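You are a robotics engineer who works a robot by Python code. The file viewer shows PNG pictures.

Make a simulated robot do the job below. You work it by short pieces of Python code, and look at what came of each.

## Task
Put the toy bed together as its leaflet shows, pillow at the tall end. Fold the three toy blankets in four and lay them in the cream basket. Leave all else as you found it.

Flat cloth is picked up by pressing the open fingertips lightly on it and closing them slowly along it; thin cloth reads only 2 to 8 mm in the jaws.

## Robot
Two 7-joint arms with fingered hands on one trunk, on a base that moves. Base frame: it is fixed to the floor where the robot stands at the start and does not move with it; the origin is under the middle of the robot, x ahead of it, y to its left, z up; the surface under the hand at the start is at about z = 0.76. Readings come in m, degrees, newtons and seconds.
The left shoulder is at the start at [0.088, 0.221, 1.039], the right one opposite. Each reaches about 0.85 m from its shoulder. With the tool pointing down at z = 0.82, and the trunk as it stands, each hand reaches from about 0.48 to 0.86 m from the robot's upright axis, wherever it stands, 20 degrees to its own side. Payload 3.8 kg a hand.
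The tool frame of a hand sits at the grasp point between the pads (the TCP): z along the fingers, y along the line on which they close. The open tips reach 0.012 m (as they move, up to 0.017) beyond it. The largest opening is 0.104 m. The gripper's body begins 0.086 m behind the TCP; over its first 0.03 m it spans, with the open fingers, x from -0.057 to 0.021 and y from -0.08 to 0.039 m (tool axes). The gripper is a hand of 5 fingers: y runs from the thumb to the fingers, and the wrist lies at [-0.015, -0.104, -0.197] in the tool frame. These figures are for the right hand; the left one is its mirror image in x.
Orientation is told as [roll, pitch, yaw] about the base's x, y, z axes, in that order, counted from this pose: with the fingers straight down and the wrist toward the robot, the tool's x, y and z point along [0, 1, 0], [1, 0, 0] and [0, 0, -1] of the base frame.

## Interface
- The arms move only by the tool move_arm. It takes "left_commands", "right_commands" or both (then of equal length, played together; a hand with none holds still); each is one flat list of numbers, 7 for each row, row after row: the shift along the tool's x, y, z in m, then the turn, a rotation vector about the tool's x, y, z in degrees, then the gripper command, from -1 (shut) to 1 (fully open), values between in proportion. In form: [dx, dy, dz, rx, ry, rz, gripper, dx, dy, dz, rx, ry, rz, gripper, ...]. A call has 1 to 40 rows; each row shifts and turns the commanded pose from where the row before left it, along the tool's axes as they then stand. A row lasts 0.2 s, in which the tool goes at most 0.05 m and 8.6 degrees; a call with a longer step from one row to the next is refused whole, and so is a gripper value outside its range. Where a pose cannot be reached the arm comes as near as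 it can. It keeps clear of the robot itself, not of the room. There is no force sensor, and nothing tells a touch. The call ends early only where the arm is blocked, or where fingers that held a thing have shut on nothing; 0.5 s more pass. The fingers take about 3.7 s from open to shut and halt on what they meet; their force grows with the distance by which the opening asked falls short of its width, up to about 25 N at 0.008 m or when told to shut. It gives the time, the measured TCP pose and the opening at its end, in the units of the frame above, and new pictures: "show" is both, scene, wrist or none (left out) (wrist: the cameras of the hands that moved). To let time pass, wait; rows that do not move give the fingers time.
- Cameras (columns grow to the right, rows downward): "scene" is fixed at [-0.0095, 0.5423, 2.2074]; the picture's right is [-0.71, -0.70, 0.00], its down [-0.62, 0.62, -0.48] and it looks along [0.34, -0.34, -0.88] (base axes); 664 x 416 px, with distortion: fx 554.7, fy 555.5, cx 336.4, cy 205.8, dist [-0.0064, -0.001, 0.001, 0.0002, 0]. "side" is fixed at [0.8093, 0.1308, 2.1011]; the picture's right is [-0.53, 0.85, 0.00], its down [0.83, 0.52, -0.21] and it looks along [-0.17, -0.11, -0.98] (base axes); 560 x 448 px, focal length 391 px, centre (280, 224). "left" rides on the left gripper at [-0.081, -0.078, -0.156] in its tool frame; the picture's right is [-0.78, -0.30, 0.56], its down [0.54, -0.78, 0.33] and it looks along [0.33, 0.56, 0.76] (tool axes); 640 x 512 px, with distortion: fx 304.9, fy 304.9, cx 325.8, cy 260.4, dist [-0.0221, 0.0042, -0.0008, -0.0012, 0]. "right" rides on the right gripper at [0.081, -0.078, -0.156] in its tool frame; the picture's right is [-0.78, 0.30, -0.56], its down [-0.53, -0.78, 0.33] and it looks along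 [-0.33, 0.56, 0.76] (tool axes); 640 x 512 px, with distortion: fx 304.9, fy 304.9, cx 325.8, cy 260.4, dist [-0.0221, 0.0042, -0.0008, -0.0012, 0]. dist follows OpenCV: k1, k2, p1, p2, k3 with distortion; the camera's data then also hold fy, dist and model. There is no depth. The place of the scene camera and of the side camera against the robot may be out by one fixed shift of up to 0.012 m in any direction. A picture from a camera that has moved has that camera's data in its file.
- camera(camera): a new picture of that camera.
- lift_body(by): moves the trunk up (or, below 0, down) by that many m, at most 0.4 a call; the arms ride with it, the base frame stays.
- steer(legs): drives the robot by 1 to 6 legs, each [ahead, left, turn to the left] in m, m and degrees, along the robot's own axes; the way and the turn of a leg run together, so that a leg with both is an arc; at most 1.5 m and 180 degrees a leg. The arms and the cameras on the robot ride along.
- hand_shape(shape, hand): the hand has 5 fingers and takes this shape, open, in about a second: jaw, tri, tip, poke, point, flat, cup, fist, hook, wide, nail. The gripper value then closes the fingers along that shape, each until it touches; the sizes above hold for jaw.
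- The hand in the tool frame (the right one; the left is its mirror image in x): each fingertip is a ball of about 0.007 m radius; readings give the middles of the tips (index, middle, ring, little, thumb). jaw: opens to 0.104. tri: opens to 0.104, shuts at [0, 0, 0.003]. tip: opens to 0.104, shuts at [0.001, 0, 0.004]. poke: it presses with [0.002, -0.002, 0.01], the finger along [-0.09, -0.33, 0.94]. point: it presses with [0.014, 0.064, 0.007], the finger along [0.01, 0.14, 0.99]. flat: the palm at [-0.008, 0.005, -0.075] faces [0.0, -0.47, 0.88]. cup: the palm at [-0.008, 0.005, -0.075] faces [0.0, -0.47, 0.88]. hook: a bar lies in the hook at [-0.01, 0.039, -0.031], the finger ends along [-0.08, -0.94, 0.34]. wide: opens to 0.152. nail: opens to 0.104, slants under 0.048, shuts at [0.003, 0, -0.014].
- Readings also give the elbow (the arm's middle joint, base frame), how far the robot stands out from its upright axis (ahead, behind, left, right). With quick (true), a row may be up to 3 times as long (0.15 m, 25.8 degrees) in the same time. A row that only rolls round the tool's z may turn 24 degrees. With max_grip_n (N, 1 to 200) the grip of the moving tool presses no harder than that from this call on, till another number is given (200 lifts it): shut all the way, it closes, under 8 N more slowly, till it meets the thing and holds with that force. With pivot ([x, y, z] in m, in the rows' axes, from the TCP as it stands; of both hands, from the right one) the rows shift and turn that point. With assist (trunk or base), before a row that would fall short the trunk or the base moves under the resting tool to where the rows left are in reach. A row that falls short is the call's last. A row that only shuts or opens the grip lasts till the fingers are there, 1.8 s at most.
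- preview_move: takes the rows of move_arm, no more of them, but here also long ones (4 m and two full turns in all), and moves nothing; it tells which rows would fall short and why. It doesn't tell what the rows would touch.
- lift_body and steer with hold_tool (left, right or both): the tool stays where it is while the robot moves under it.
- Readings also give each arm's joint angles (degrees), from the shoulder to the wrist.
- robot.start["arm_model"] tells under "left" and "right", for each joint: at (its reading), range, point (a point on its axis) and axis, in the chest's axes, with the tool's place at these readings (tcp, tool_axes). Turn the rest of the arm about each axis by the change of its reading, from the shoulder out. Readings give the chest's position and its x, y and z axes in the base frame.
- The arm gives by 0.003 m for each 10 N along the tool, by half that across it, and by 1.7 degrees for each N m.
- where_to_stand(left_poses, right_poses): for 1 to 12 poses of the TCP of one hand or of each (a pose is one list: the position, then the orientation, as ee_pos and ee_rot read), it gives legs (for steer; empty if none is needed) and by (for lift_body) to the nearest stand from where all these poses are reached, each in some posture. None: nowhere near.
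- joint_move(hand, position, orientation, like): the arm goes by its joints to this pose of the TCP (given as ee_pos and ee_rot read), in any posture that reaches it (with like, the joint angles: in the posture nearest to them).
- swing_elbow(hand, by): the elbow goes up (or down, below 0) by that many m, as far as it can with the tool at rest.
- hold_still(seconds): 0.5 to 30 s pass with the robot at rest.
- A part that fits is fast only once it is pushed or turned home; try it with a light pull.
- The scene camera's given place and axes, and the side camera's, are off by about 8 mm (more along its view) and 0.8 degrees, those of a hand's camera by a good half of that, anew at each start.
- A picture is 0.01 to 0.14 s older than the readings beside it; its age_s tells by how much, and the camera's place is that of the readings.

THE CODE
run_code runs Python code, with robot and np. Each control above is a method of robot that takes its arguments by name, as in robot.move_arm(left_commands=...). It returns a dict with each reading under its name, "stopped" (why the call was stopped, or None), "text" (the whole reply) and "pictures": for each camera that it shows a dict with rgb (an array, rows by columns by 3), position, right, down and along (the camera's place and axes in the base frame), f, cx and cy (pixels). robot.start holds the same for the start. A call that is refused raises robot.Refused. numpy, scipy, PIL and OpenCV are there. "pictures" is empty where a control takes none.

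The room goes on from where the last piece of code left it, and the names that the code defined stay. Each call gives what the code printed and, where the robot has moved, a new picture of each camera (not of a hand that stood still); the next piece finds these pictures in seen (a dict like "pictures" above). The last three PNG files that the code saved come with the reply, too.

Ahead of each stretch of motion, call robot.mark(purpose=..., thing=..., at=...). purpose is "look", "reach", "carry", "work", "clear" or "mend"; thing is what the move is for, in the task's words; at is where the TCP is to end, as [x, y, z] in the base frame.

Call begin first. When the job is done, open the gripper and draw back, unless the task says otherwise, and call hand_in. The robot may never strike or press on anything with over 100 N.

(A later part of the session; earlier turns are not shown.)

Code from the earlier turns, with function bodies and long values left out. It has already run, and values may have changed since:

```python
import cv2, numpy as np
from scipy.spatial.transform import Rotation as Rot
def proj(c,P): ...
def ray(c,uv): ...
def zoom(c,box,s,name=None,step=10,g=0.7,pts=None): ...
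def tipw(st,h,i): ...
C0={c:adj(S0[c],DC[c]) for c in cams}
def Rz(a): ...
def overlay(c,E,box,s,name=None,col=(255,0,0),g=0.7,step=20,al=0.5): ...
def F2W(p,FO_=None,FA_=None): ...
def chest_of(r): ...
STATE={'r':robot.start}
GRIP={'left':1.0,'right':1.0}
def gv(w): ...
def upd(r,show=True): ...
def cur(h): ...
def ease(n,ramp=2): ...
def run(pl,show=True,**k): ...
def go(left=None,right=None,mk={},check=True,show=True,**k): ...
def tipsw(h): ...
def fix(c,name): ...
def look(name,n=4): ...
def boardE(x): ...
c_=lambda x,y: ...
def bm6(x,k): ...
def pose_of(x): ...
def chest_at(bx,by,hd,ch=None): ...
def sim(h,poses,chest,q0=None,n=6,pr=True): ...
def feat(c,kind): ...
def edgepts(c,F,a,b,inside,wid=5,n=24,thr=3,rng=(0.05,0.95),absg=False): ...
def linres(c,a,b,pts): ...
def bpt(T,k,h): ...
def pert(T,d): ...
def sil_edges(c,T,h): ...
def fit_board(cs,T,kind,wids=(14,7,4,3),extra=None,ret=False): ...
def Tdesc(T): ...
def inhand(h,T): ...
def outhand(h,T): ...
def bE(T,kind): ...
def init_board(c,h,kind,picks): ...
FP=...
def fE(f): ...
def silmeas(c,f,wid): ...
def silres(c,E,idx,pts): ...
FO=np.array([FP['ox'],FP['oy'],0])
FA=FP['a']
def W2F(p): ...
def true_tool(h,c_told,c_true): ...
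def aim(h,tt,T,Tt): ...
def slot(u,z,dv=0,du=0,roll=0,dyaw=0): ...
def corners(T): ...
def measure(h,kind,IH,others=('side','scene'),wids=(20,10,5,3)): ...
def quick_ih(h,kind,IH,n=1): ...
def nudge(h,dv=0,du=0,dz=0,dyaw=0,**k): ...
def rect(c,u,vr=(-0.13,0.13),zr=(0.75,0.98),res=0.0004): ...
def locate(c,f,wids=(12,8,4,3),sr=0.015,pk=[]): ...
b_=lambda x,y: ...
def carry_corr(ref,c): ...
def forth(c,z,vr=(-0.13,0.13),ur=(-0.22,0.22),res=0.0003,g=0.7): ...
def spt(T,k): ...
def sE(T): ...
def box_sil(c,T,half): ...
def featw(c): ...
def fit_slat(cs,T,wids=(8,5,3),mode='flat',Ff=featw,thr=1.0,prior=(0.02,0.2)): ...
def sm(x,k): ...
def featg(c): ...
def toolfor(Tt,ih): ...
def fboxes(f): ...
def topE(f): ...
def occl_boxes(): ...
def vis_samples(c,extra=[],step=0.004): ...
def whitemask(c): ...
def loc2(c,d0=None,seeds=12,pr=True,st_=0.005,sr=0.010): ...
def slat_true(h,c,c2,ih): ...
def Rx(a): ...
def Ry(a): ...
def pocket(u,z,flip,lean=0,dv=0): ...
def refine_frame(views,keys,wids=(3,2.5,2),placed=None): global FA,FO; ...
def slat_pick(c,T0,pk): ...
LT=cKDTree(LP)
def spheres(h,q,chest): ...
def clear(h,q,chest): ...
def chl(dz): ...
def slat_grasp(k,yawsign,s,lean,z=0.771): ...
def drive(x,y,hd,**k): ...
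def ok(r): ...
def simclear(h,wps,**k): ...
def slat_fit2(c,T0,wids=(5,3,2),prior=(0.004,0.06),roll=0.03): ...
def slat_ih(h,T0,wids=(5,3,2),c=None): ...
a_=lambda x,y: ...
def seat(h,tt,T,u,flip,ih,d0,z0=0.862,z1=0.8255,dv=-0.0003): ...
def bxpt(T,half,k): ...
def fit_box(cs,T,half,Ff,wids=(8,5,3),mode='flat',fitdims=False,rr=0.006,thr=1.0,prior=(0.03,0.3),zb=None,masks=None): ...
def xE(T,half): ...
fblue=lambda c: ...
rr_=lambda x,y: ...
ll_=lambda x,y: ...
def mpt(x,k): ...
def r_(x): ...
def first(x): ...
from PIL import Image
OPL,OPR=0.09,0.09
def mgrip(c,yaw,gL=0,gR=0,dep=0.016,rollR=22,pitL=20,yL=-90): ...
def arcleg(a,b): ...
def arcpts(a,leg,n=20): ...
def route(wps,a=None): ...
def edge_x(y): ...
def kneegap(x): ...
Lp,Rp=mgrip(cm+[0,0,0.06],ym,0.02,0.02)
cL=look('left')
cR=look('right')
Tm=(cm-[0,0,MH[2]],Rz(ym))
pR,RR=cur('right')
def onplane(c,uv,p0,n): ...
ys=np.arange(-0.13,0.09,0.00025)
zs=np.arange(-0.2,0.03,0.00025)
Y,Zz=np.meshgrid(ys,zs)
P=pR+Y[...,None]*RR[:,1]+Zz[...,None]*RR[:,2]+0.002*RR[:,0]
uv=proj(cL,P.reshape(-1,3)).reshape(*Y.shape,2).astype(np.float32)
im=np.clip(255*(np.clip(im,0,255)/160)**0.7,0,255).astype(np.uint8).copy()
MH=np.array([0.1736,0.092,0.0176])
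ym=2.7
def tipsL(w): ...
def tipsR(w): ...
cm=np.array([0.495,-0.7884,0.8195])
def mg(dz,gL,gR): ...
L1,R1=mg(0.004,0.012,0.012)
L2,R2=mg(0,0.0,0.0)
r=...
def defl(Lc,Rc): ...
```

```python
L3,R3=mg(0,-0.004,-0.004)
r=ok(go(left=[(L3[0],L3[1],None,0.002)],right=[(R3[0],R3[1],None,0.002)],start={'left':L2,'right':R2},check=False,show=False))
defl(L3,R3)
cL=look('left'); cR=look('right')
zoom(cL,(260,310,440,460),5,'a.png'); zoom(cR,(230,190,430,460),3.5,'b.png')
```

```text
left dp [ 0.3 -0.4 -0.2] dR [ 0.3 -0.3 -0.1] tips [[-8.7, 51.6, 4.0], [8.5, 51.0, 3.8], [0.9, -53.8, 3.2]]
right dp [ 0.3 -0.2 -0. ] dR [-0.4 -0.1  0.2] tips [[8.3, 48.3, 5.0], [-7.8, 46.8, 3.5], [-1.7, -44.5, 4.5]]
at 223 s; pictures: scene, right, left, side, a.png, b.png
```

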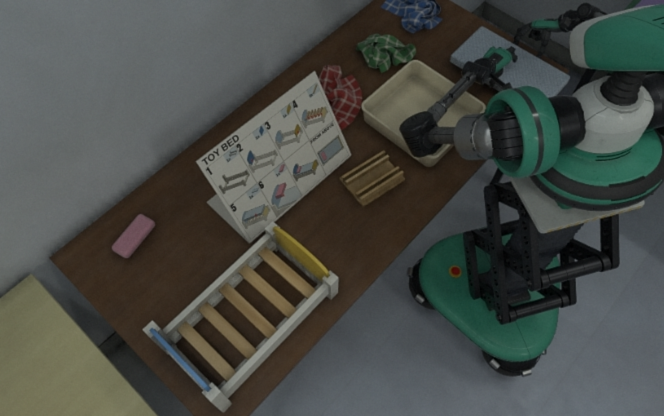

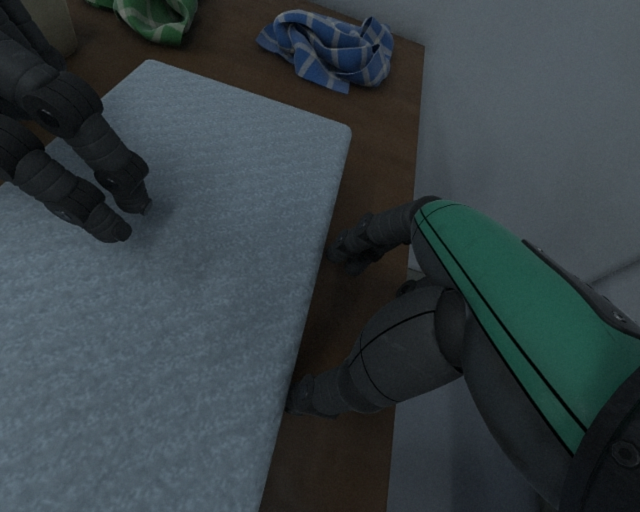

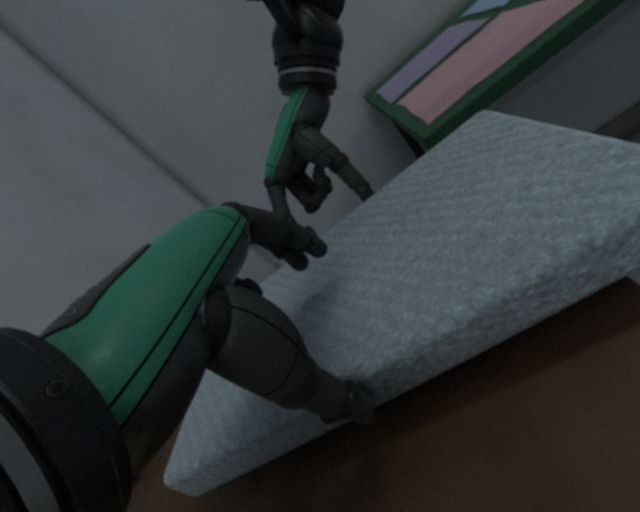

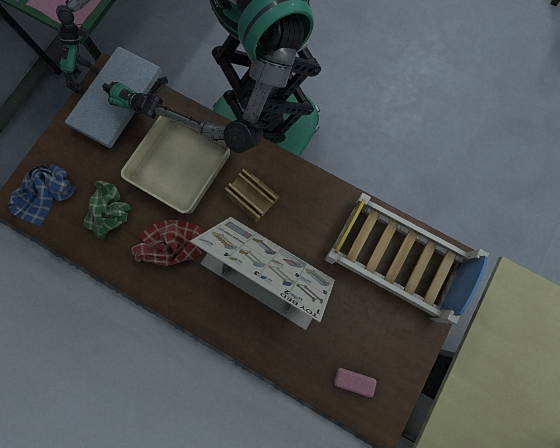

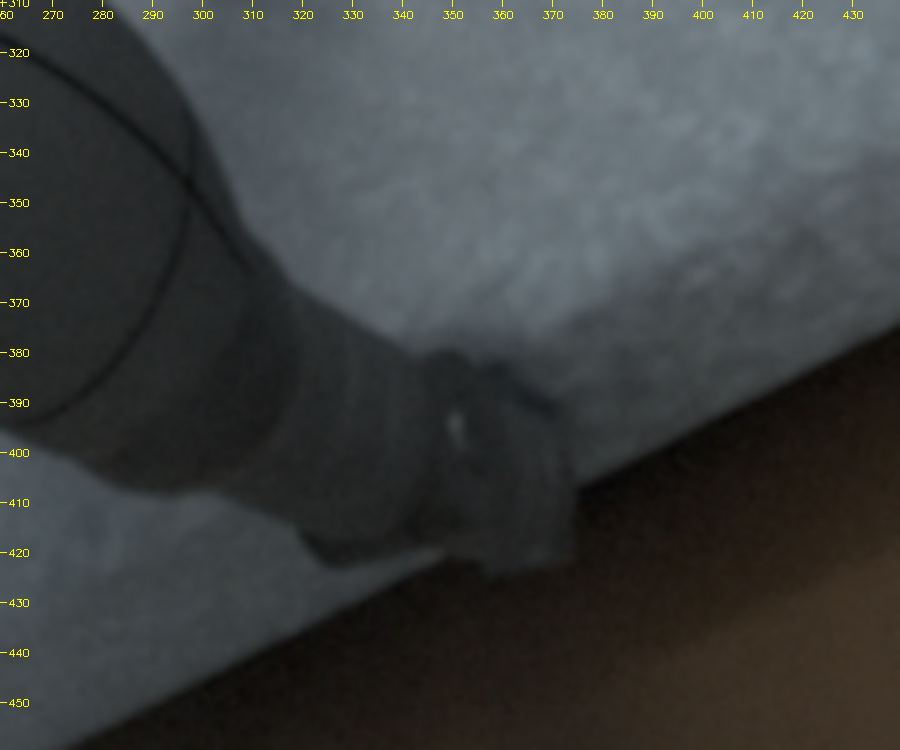

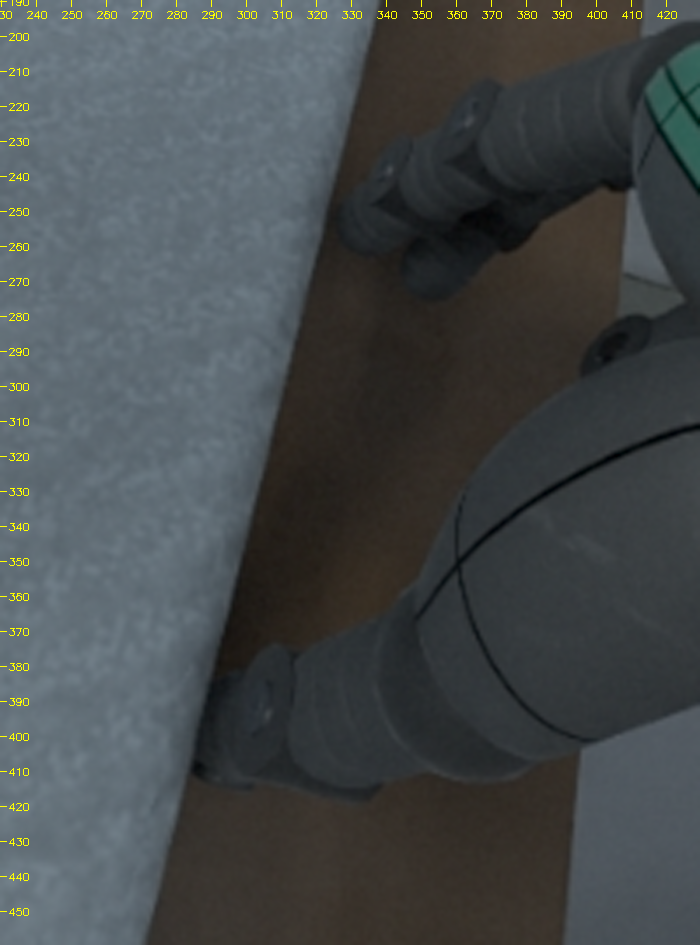

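```python
def handmask(c):
    g=c['rgb'].astype(np.float32); m=(g[...,2]<52)&(np.abs(g[...,0]-g[...,2])<9)|((g[...,1]-g[...,0]>22)&(g[...,1]>g[...,2]+4))
    m=cv2.morphologyEx(m.astype(np.uint8),cv2.MORPH_OPEN,np.ones((7,7))); return cv2.dilate(m,np.ones((9,9)))>0
def mfit(c,T0,wids=(12,8,5,3),prior=(0.01,0.05),pr=True):
    T_,h_,info=fit_box([c],T0,MH,fblue,wids,mode='free',rr=0.005,prior=prior)
    if pr: print(Tdesc(T_),'top',round(T_[0][2]+MH[2],4),info)
    return T_
Tm=(cm-[0,0,MH[2]],Rz(ym))
TL=mfit(cL,Tm); TR=mfit(cR,Tm)
st=STATE['r']; print(st['right_gripper_width'],st['left_gripper_width'],GRIP,gv(0.09))
for h,T_,ids in(('left',TL,(4,0,1)),('right',TR,(0,4,1))):
    print(h,[((T_[1].T@(tipw(st,h,i)-T_[0]))*1000).round(1).tolist() for i in ids])
overlay(cL,xE(TL,MH),(0,0,640,512),1.5,'a.png'); overlay(cR,xE(TR,MH),(0,0,640,512),1.5,'b.png')
```

```text
(array([ 0.5   , -0.7863,  0.8002]), array([0.2, 0.7, 4.6])) top 0.8178 [(21, 19), (26, 26), (17, 16), (12, 7), (0, 0), (4, 4)]
(array([ 0.498 , -0.7849,  0.8021]), array([ 0.2, -0.2,  3.8])) top 0.8197 [(24, 24), (8, 7), (0, 0), (20, 20)]
0.0882 0.0904 {'left': 0.7307692307692308, 'right': 0.7307692307692308} 0.7307692307692308
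left [[-0.8, 93.9, 3.3], [-14.4, -0.1, 50.0], [2.8, -0.1, 50.2]]
right [[45.2, -99.9, -0.4], [-48.1, -99.7, -3.6], [42.1, -115.2, -4.9]]
at 223 s; pictures: a.png, b.png
```

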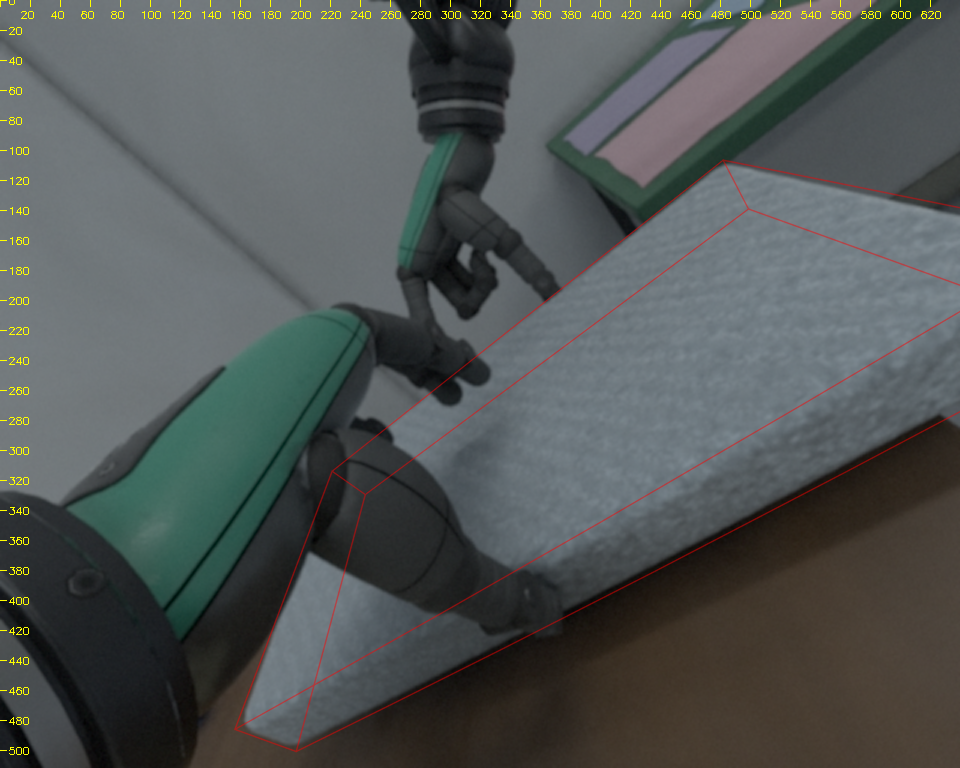

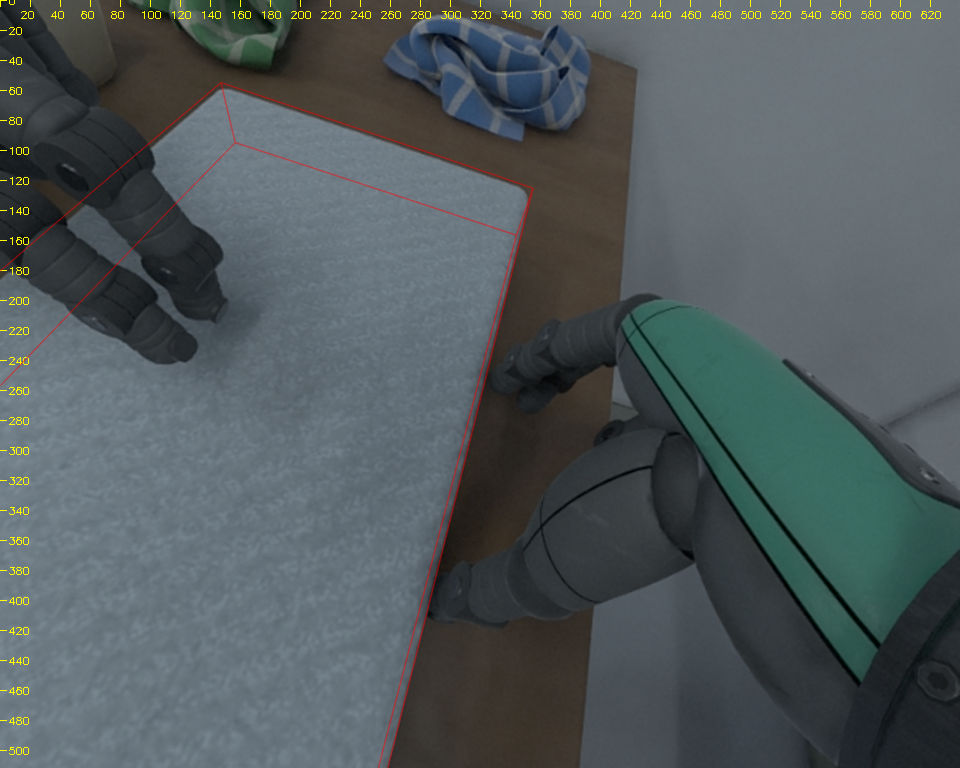

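```python
robot.mark(purpose='carry',thing='mattress',at=[0.49,-0.74,1.0])
L4,R4=mg(0,-0.0055,-0.0055); L5,R5=mg(0.014,-0.0055,-0.0055)
r=ok(go(left=[(L4[0],L4[1],None,0.002)],right=[(R4[0],R4[1],None,0.002)],start={'left':L3,'right':R3},check=False,show=False))
defl(L4,R4)
r=ok(go(left=[(L5[0],L5[1],None,0.005)],right=[(R5[0],R5[1],None,0.005)],start={'left':L4,'right':R4},check=False,show=False))
defl(L5,R5)
cL=look('left'); cR=look('right')
TL=mfit(cL,(TL[0]+[0,0,0.014],TL[1])); TR=mfit(cR,(TR[0]+[0,0,0.014],TR[1]))
st=STATE['r']
for h,T_,ids in(('left',TL,(4,0,1)),('right',TR,(0,4,1))):
    print(h,[((T_[1].T@(tipw(st,h,i)-T_[0]))*1000).round(1).tolist() for i in ids])
```

```text
left dp [ 0.6 -0.2 -0.2] dR [ 0.4 -0.2 -0.1] tips [[-8.7, 51.6, 4.0], [8.5, 51.0, 3.8], [0.0, -54.1, 3.0]]
right dp [ 0.7 -0.9 -0.4] dR [-0.4 -0.2  0.1] tips [[8.1, 52.0, 3.7], [-8.5, 51.8, 3.5], [0.3, -54.2, 2.2]]
left dp [ 0.5  0.1 -0.2] dR [ 0.4 -0.2 -0.1] tips [[-8.7, 51.6, 4.0], [8.5, 51.0, 3.8], [0.0, -54.1, 3.0]]
right dp [ 1.1 -1.  -0.5] dR [-0.4 -0.1  0.2] tips [[8.4, 52.0, 4.3], [-8.5, 51.8, 3.5], [-1.3, -53.4, 3.2]]
(array([ 0.4961, -0.7875,  0.8132]), array([0.4, 0.3, 2.8])) top 0.8308 [(22, 21), (26, 26), (16, 16), (11, 5), (0, 0), (4, 4)]
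(array([ 0.4945, -0.786 ,  0.8153]), array([ 0.4, -0.5,  2. ])) top 0.8329 [(24, 24), (7, 7), (0, 0), (20, 20)]
left [[-0.5, 94.2, 4.1], [-9.8, -0.4, 51.0], [7.4, 0.2, 51.1]]
right [[56.1, -97.2, 0.5], [-49.7, -98.9, -1.3], [54.7, -113.2, -4.8]]
at 225 s; pictures: scene, right, left, side
```

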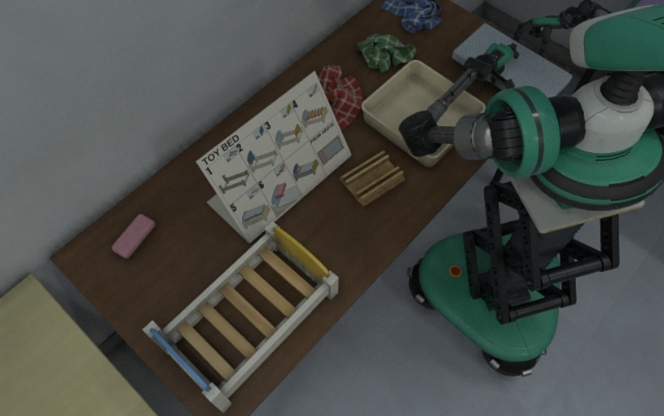

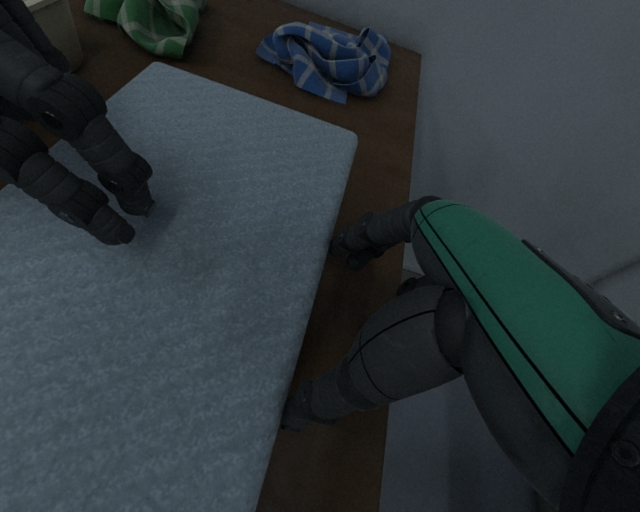

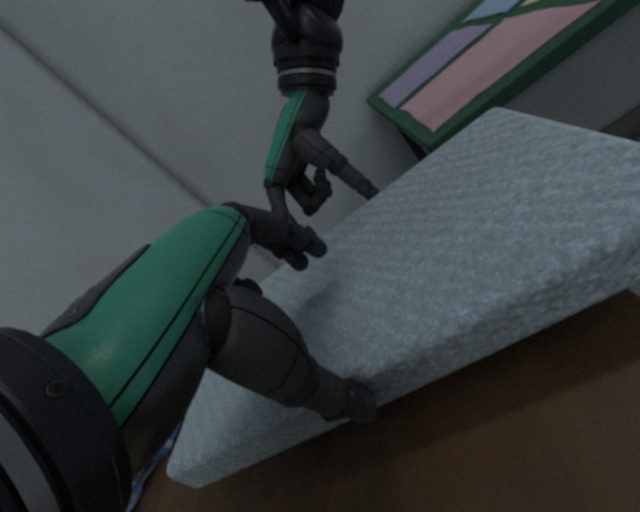

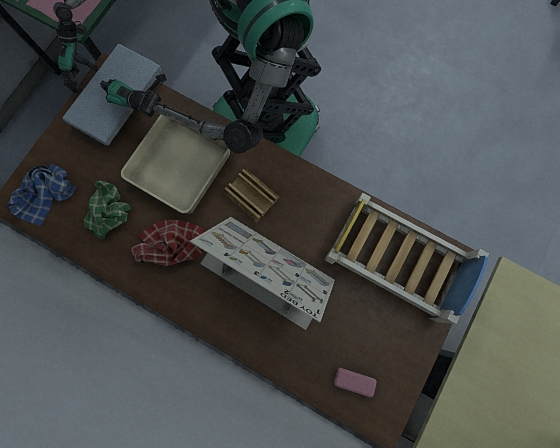

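```python
print(st['right_gripper_width'],st['left_gripper_width'])
L6,R6=mg(0.02,-0.0067,-0.0067); L7,R7=mg(0.07,-0.0067,-0.0067)
r=ok(go(left=[(L6[0],L6[1],None,0.003),(L7[0],L7[1],None,0.012)],right=[(R6[0],R6[1],gv(0.0945),0.003),(R7[0],R7[1],None,0.012)],start={'left':L5,'right':R5},blend=0.002,check=False,show=False))
defl(L7,R7); print(r['right_gripper_width'],r['left_gripper_width'])
def mcheck(dz):
    global TL,TR,cL,cR
    cL=look('left'); cR=look('right')
    TL=mfit(cL,(TL[0]+[0,0,dz],TL[1])); TR=mfit(cR,(TR[0]+[0,0,dz],TR[1]))
    st=STATE['r']
    for h,T_,ids in(('left',TL,(4,0,1)),('right',TR,(0,4,1))):
        print(h,[((T_[1].T@(tipw(st,h,i)-T_[0]))*1000).round(1).tolist() for i in ids])
mcheck(0.056)
```

```text
0.094 0.0907
left dp [ 0.4  0.4 -0.8] dR [ 0.5 -0.2 -0.1] tips [[-8.7, 51.6, 4.0], [8.5, 51.0, 3.8], [-0.2, -53.2, 2.9]]
right dp [ 1.  -1.1 -0.8] dR [-0.4 -0.1  0.1] tips [[6.0, 53.1, 5.4], [-7.8, 53.2, 4.9], [-3.3, -52.3, 1.9]]
0.0947 0.0896
(array([ 0.4958, -0.7892,  0.8679]), array([0.5, 0. , 3.2])) top 0.8855 [(22, 20), (25, 25), (16, 15), (8, 3), (0, 0), (1, 1)]
(array([ 0.4953, -0.7875,  0.8703]), array([ 1. , -0.6,  2.5])) top 0.8879 [(24, 23), (7, 7), (0, 0), (17, 12)]
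left [[0.3, 94.3, 5.2], [-9.4, 0.5, 51.7], [7.8, 1.0, 51.7]]
right [[55.5, -97.1, 0.2], [-50.3, -98.2, 1.1], [54.5, -110.2, -4.1]]
at 227 s; pictures: scene, right, left, side
```

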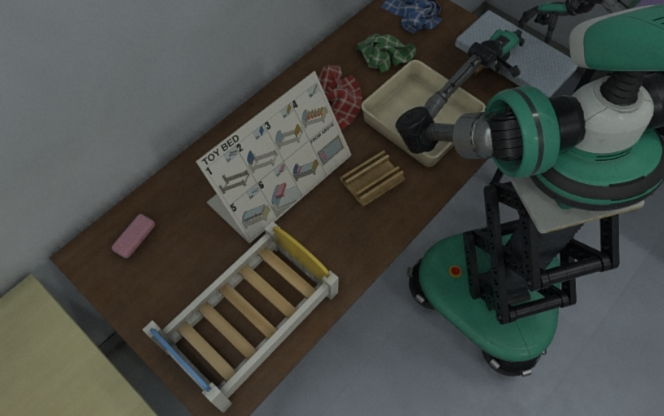

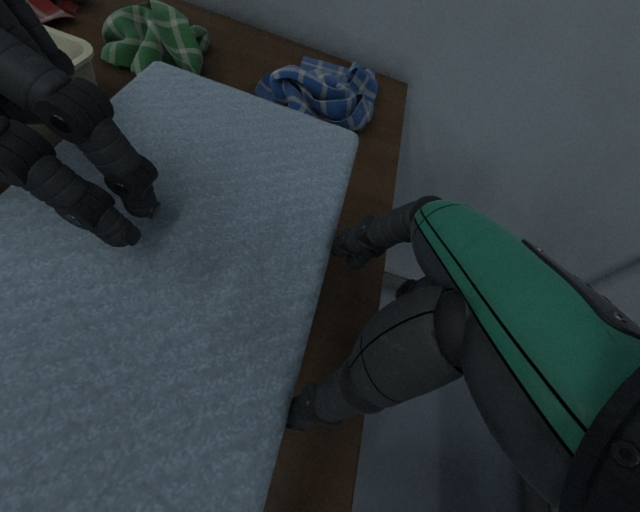

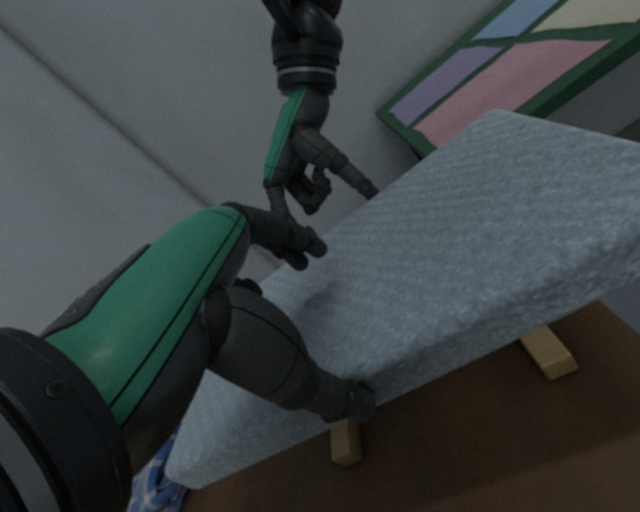

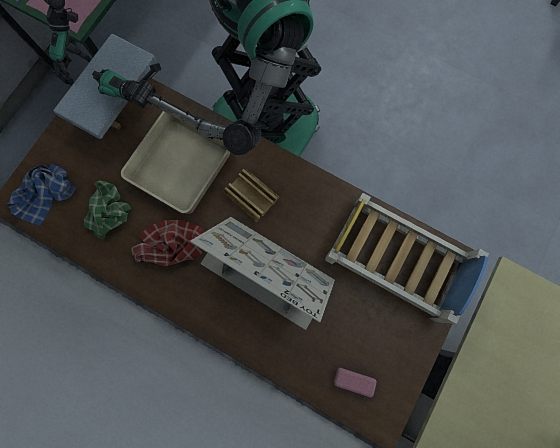

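```python
L8,R8=mg(0.152,-0.0067,-0.0067)
r=ok(go(left=[(L8[0],L8[1],None,0.025)],right=[(R8[0],R8[1],None,0.025)],start={'left':L7,'right':R7},check=False,show=False))
defl(L8,R8); print(r['right_gripper_width'],r['left_gripper_width'],r['time'])
mcheck(0.082)
b0=np.array(r['robot x, y, heading']); ch0=chest_of(r)
Mc=(TL[0]+TR[0])/2; Myaw=2.8
G=np.array([[a,b,-1] for a in np.linspace(-1,1,15) for b in np.linspace(-1,1,9)])*MH
Mp=Mc+G@Rz(Myaw).T
SL,sl_=spheres('left',r['left_joint angles'],ch0); SR,sr_=spheres('right',r['right_joint angles'],ch0)
def ride(P,x): return (P-[b0[0],b0[1],0])@Rz(x[2]-b0[2]).T+[x[0],x[1],0]
def test_route(wps):
    legs,pts=route(wps,b0); out=[]
    for x in pts:
        P=ride(Mp,x); F=np.array([W2F(p) for p in P])
        out.append([kneegap(x),LT.query(P)[0].min(),(LT.query(ride(np.r_[SL,SR],x))[0]-np.r_[sl_,sr_]).min(),0.191-F[:,1].max(),ride(Mc,x)[0]])
    print(np.round(legs,3).tolist(),'knee,mat-leaf,arm-leaf,headboard,min x',np.min(out,0).round(3)); return legs
hd2=b0[2]+90+FA-Myaw; rel=Rz(-b0[2])@(Mc-[b0[0],b0[1],0]); b2=F2W([0,-0.02,0])-Rz(hd2)@rel; print(b2,hd2)
for mid in([(0.04,-0.26,15)],[(0.02,-0.28,10)],[(0.03,-0.32,0),(0.03,-0.18,30)],[(0.06,-0.3,0),(0.06,-0.17,30)],[]):
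    test_route(mid+[(b2[0],b2[1],hd2)])
```

```text
left dp [ 0.   0.7 -0.5] dR [ 0.3 -0.2 -0.1] tips [[-8.7, 51.6, 4.0], [8.5, 51.0, 3.8], [-0.2, -53.2, 2.9]]
right dp [-0.3 -1.5 -0.1] dR [-0.5 -0.1  0. ] tips [[6.0, 53.1, 5.4], [-7.8, 53.2, 4.9], [-3.7, -51.7, 3.3]]
0.0954 0.0893 228.8
(array([ 0.495 , -0.7886,  0.9507]), array([0.4, 0.2, 2.5])) top 0.9683 [(22, 21), (21, 20), (16, 16), (10, 7), (0, 0), (1, 1)]
(array([ 0.4944, -0.7877,  0.9527]), array([ 1. , -0.5,  2. ])) top 0.9703 [(24, 24), (7, 7), (0, 0), (16, 15)]
left [[-0.4, 94.0, 4.6], [-9.1, 0.2, 51.3], [8.1, 0.8, 51.4]]
right [[56.0, -96.9, 0.5], [-49.3, -98.7, -0.2], [55.0, -110.0, -3.8]]
[ 0.09311009 -0.04671075 -0.95168101] 60.542390969758266
[[-0.07, 0.154, 44.4], [0.177, 0.14, 45.542]] knee,mat-leaf,arm-leaf,headboard,min x [0.036 0.002 0.009 0.037 0.464]
[[-0.093, 0.126, 39.4], [0.201, 0.153, 50.542]] knee,mat-leaf,arm-leaf,headboard,min x [0.037 0.002 0.011 0.037 0.464]
[[-0.083, 0.08, 29.4], [0.037, 0.137, 30.0], [0.141, 0.05, 30.542]] knee,mat-leaf,arm-leaf,headboard,min x [0.049 0.002 0.041 0.037 0.464]
[[-0.059, 0.107, 29.4], [0.034, 0.127, 30.0], [0.112, 0.064, 30.542]] knee,mat-leaf,arm-leaf,headboard,min x [0.043 0.002 0.015 0.037 0.464]
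[[0.115, 0.395, 89.942]] knee,mat-leaf,arm-leaf,headboard,min x [-0.031  0.002 -0.039  0.037  0.464]
at 229 s; pictures: scene, right, left, side
```

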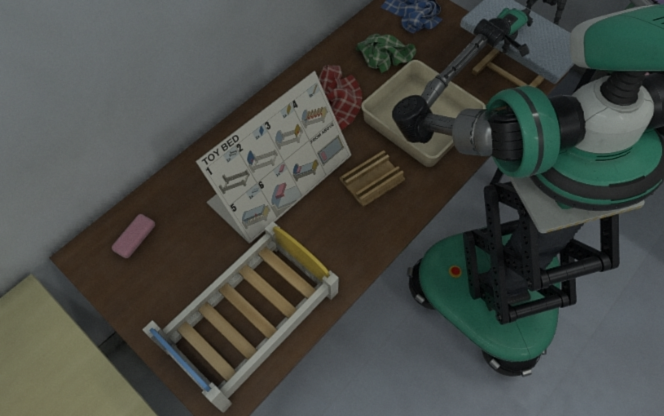

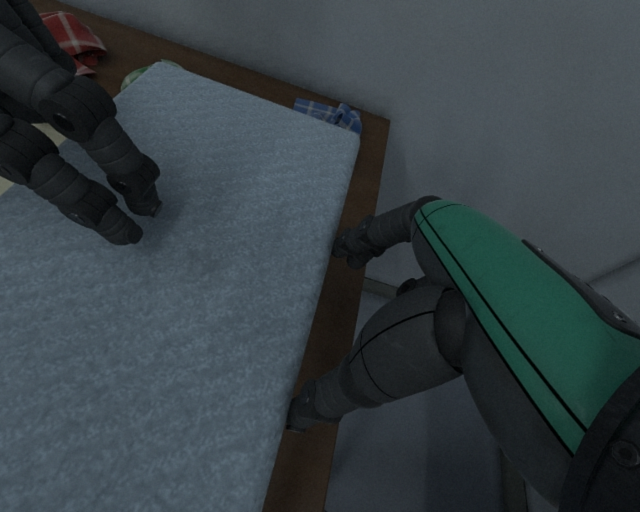

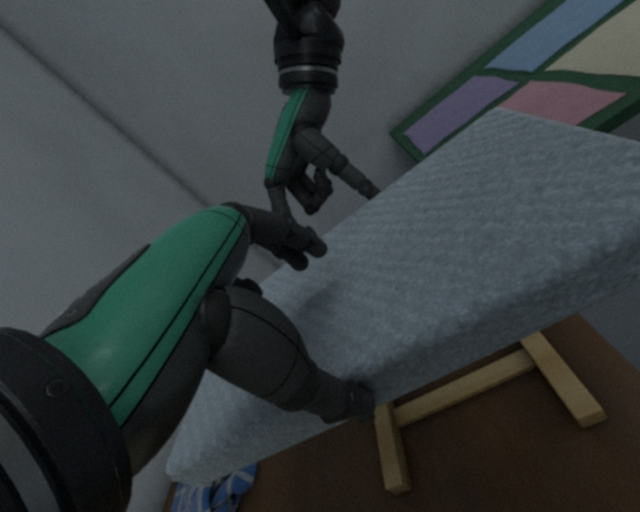

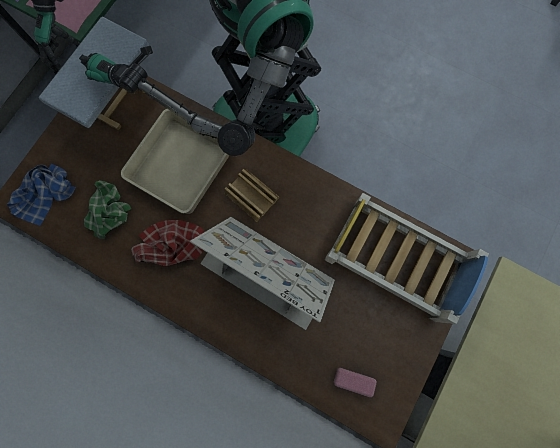

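```python
for mid in([(-0.07,-0.25,15)],[(-0.10,-0.25,15)],[(-0.09,-0.22,25)],[(-0.08,-0.28,10)],[(-0.06,-0.3,0),(-0.04,-0.15,35)],[(-0.08,-0.3,0),(-0.06,-0.15,35)]):
    test_route(mid+[(b2[0],b2[1],hd2)])
print(r['stands out'] if 'stands out' in r else None)
zoom(look('side'),(0,0,560,448),1.5,'a.png',step=40)
```

```text
[[-0.184, 0.15, 44.4], [0.26, 0.062, 45.542]] knee,mat-leaf,arm-leaf,headboard,min x [0.049 0.041 0.06  0.037 0.464]
[[-0.214, 0.146, 44.4], [0.285, 0.044, 45.542]] knee,mat-leaf,arm-leaf,headboard,min x [0.049 0.058 0.071 0.037 0.449]
[[-0.194, 0.198, 54.4], [0.256, 0.003, 35.542]] knee,mat-leaf,arm-leaf,headboard,min x [0.049 0.038 0.087 0.037 0.448]
[[-0.194, 0.109, 39.4], [0.285, 0.094, 50.542]] knee,mat-leaf,arm-leaf,headboard,min x [0.049 0.03  0.053 0.037 0.464]
[[-0.176, 0.076, 29.4], [0.065, 0.139, 35.0], [0.167, -0.029, 25.542]] knee,mat-leaf,arm-leaf,headboard,min x [0.05  0.039 0.093 0.037 0.464]
[[-0.196, 0.071, 29.4], [0.065, 0.139, 35.0], [0.181, -0.044, 25.542]] knee,mat-leaf,arm-leaf,headboard,min x [0.05  0.056 0.1   0.037 0.45 ]
[0.67, 0.36, 0.42, 0.5]
at 229 s; pictures: a.png
```

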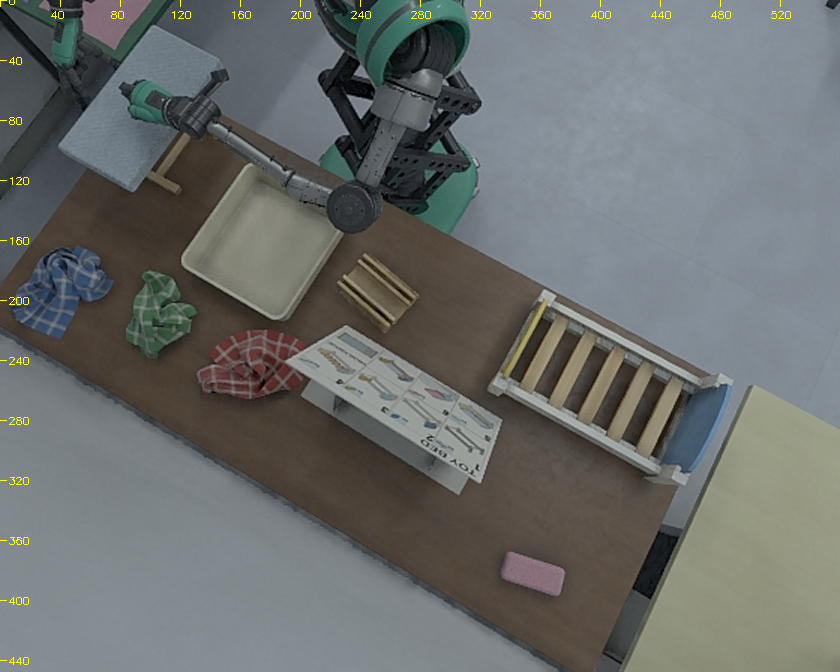

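```python
legs=test_route([(-0.10,-0.25,15),(b2[0],b2[1],hd2)])
robot.mark(purpose='carry',thing='mattress',at=[0.42,0.38,0.89])
pL0,pR0=cur('left'),cur('right')
ihL=inhand('left',TL); ihR=inhand('right',TR)
r=ok(upd(robot.steer(legs=legs)))
print(r['left_fingertips'],r['right_fingertips'])
TL=outhand('left',ihL); TR=outhand('right',ihR); mcheck(0)
```

```text
[[-0.214, 0.146, 44.4], [0.285, 0.044, 45.542]] knee,mat-leaf,arm-leaf,headboard,min x [0.049 0.058 0.071 0.037 0.449]
t 238.1 stopped: stopped in leg 2: the robot was blocked (the scanner: something stands in the base's way); the commanded pose is now the measured one base [0.0929, -0.0734, 56.8] chest [0.0865, -0.0783, 1.22]
  left [0.4382, 0.3058, 0.9821] [0.2, -26.4, -1.3] w 0.0889 q [53.1, 30.5, -59.9, 104.2, 53.6, -39.7, 3.8] elb [-0.0669, 0.3202, 1.055]
  right [0.5884, 0.3023, 0.9541] [21.5, 0.1, 83.5] w 0.0947 q [56.5, 46.7, -46.1, 78.0, 86.7, -63.1, -4.2] elb [0.5591, -0.1219, 1.1021]
   ["stopped in leg 2: the robot was blocked (the scanner: something stands in the base's way); the commanded pose is now the measured one"]
Traceback (most recent call last):
  File "code101", line 5, in <module>
    r=ok(upd(robot.steer(legs=legs)))
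  File "code59", line 3, in ok
    if r['stopped']: raise RuntimeError('stopped: '+r['stopped'])
                     ^^^^^^^^^^^^^^^^^^^^^^^^^^^^^^^^^^^^^^^^^^^^
RuntimeError: stopped: stopped in leg 2: the robot was blocked (the scanner: something stands in the base's way); the commanded pose is now the measured one
at 238 s; pictures: scene, right, left, side
```

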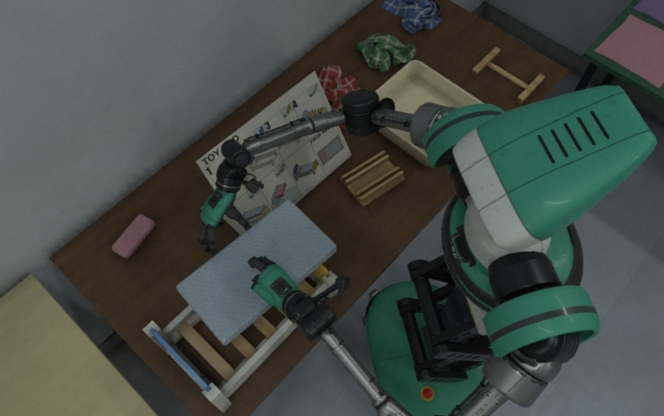

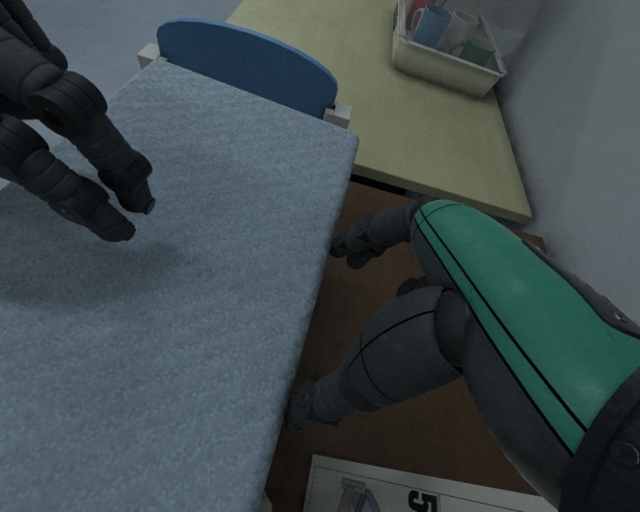

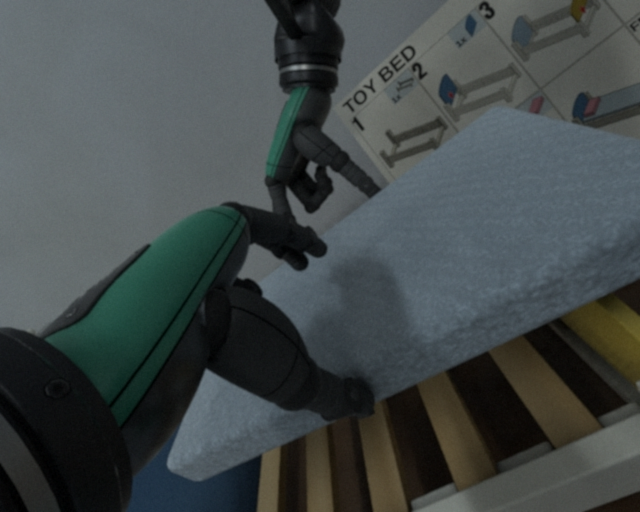

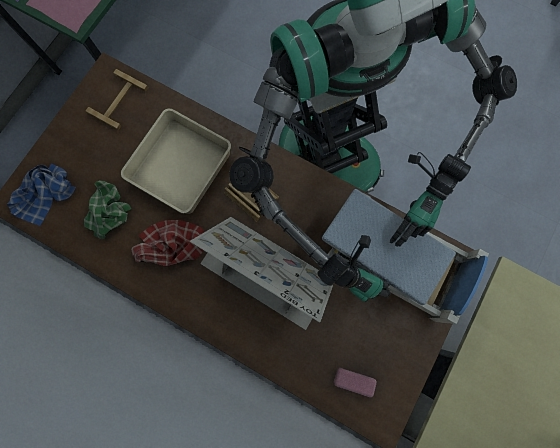

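```python
r=STATE['r']; print(r['left_fingertips'],r['right_fingertips'])
TL=outhand('left',ihL); TR=outhand('right',ihR); mcheck(0)
S=look('scene',6); D=look('side',6)
TW,_,info=fit_box([S,D],((TL[0]+TR[0])/2-[0,0,0.003],TR[1]),MH,fblue,(10,6,4,3),mode='free',rr=0.005); print('fixed',Tdesc(TW),W2F(TW[0]),info)
overlay(D,np.r_[xE(TW,MH),topE(FP)],(300,160,510,340),4.5,'a.png')
overlay(S,np.r_[xE(TW,MH),topE(FP)],(130,180,360,416),4,'b.png')
pl,Rl=cur('left'); pr_,Rr=cur('right')
print('hand gap now',(Rl.T@(pr_-pl)*1000).round(1),'commanded before',(L8[1].T@(R8[0]-L8[0])*1000).round(1),'measured before',(pL0[1].T@(pR0[0]-pL0[0])*1000).round(1))
print(np.linalg.norm(pr_-pl),np.linalg.norm(R8[0]-L8[0]),np.linalg.norm(pR0[0]-pL0[0]))
```

```text
[[-0.0087, 0.0516, 0.004], [0.0085, 0.051, 0.0038], [0.0243, -0.0079, -0.056], [0.0366, -0.007, -0.0621], [-0.0003, -0.0507, 0.0033]] [[0.008, 0.0515, 0.005], [-0.0078, 0.0532, 0.0049], [-0.0257, -0.0061, -0.0562], [-0.0367, -0.0083, -0.0615], [-0.0017, -0.0523, 0.0038]]
(array([0.4891, 0.3037, 0.9503]), array([ 0.6,  0.2, 88.3])) top 0.9679 [(23, 23), (23, 21), (16, 16), (8, 6), (0, 0), (0, 0)]
(array([0.4866, 0.3029, 0.9543]), array([ 0.8,  0.1, 87.7])) top 0.9719 [(24, 24), (4, 4), (0, 0), (5, 5)]
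left [[-0.1, 94.9, 5.3], [-8.0, 3.4, 51.1], [9.2, 4.2, 51.1]]
right [[55.5, -96.3, -0.6], [-48.7, -98.2, -3.1], [56.2, -111.2, -6.1]]
fixed (array([0.4847, 0.305 , 0.9494]), array([-1.8, -0.8, 88.2])) [ 0.01775641 -0.07425021  0.94943187] [(30, 30), (28, 28), (20, 20), (20, 20), (4, 4), (4, 4), (29, 29), (23, 23), (20, 20), (20, 20), (4, 4), (4, 4)]
hand gap now [ -0.4 122.1  91.9] commanded before [  1.  116.4  90.8] measured before [  0.9 119.   90.8]
0.15282764802220838 0.14766528857449635 0.14968186262871
at 238 s; pictures: a.png, b.png
```

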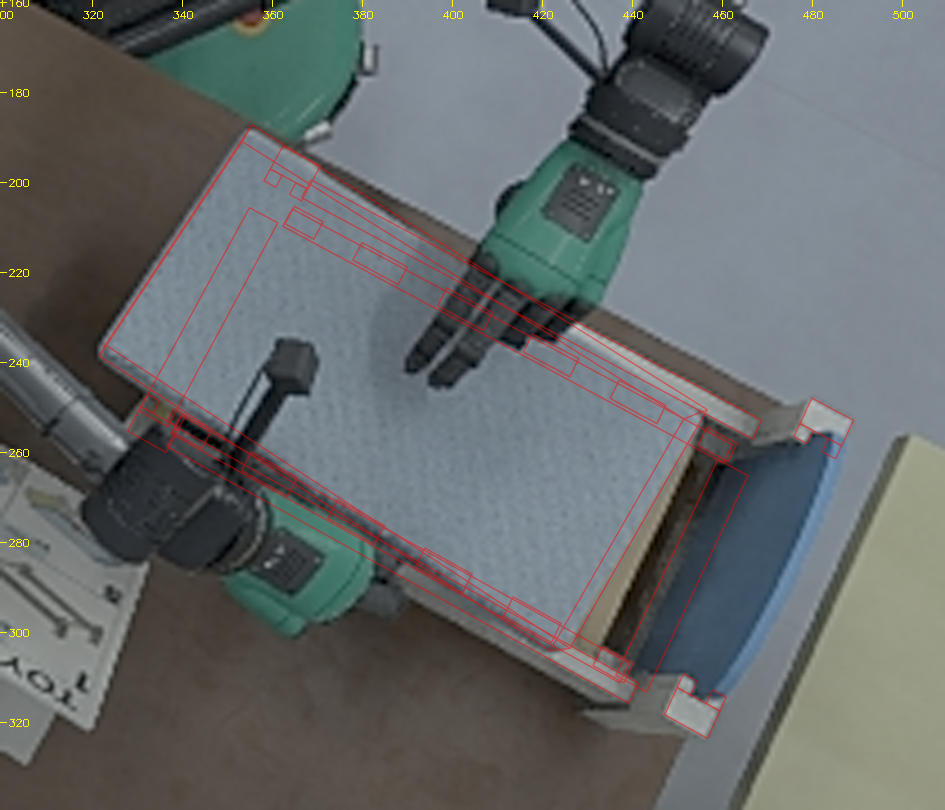

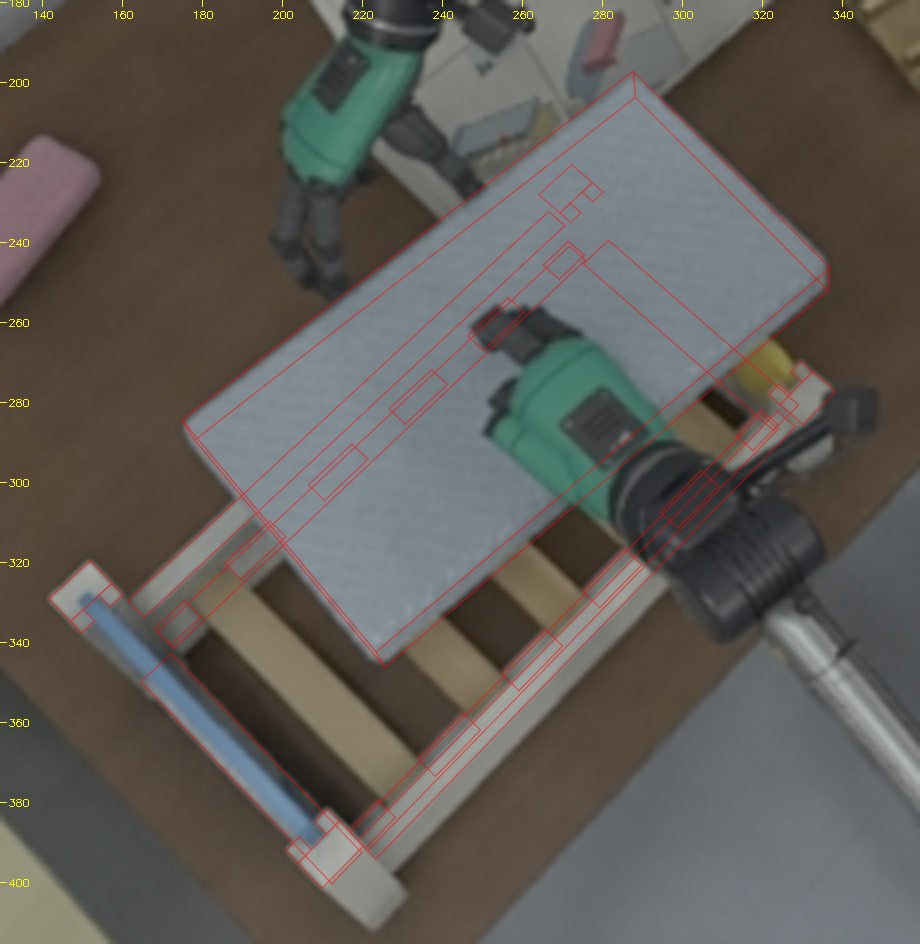

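```python
CMD={'left':cur('left'),'right':cur('right')}
def two(C,d=(0,0,0),yaw=0,sq=0.0,v=0.02,nmin=1,rot=None,**mk):
    """move both commanded poses rigidly about centre C; sq: each hand presses that much more"""
    global CMD
    d=np.array(d,float); C=np.array(C,float); rv=np.radians([0,0,yaw]) if rot is None else np.radians(rot)
    n=max(nmin,1)
    while ease(n,1)[1]<max(np.linalg.norm(d)/v,np.degrees(np.linalg.norm(rv))/2): n+=1
    s=np.r_[0,ease(n,1)[0]]; b=CMD['right'][0]-CMD['left'][0]; b[2]=0; b/=np.linalg.norm(b); pl={}
    for h,sg in(('left',1),('right',-1)):
        p,R=CMD[h]; pl[h]=[]
        for i,a in enumerate(s):
            Q=Rot.from_rotvec(rv*a).as_matrix(); pl[h].append((C+d*a+Q@(p+sg*b*sq*min(i,1)-C),Q@R,GRIP[h]))
    r=run(pl,False,**mk); CMD={h:pl[h][-1][:2] for h in pl}; defl(CMD['left'],CMD['right']); return r
ihL=inhand('left',TL); ihR=inhand('right',TR)
d=np.r_[FO[:2]-TW[0][:2],0]; dy=90+FA-88.1
r=ok(two(TW[0],d,dy,sq=0.002,v=0.018))
def measure():
    global TL,TR,TW,S,D
    TL=outhand('left',ihL); TR=outhand('right',ihR); mcheck(0)
    S=look('scene',6); D=look('side',6)
    TW,_,info=fit_box([S,D],((TL[0]+TR[0])/2-[0.003,0,0.003],TR[1]),MH,fblue,(8,5,3),mode='free',rr=0.005,prior=(0.02,0.02)); print('fixed',Tdesc(TW),W2F(TW[0]).round(4),info)
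    overlay(D,np.r_[xE(TW,MH),topE(FP)],(320,170,510,340),5,'a.png')
    overlay(S,np.r_[xE(TW,MH),topE(FP)],(130,200,350,416),4.2,'b.png')
measure()
```

```text
left dp [-0.8 -0.4  0.4] dR [0.1 0.3 0. ] tips [[-8.7, 51.6, 4.0], [8.5, 51.0, 3.8], [-0.9, -53.0, 2.6]]
right dp [0.3 0.5 1.2] dR [-0.1  0.1 -0.1] tips [[7.1, 52.9, 4.6], [-7.8, 53.2, 4.9], [-3.1, -52.5, 2.8]]
(array([0.4672, 0.3769, 0.9503]), array([-0.2,  0.1, 93.1])) top 0.9679 [(24, 23), (18, 18), (16, 14), (7, 3), (0, 0), (1, 0)]
(array([0.4642, 0.3786, 0.9546]), array([ 0.4,  0.9, 92.3])) top 0.9722 [(24, 23), (5, 4), (0, 0), (14, 13)]
left [[-0.2, 95.5, 6.8], [-7.8, 0.8, 51.3], [9.4, 1.5, 51.3]]
right [[55.1, -97.0, 0.4], [-50.7, -99.2, -3.0], [54.5, -110.7, -5.3]]
fixed (array([0.4635, 0.3788, 0.9477]), array([-2.6,  0.1, 92.6])) [1.000e-04 5.000e-04 9.477e-01] [(30, 30), (24, 24), (20, 20), (20, 20), (4, 4), (4, 4), (30, 26), (21, 21), (20, 20), (20, 20), (4, 4), (4, 4)]
at 240 s; pictures: scene, right, left, side, a.png, b.png
```

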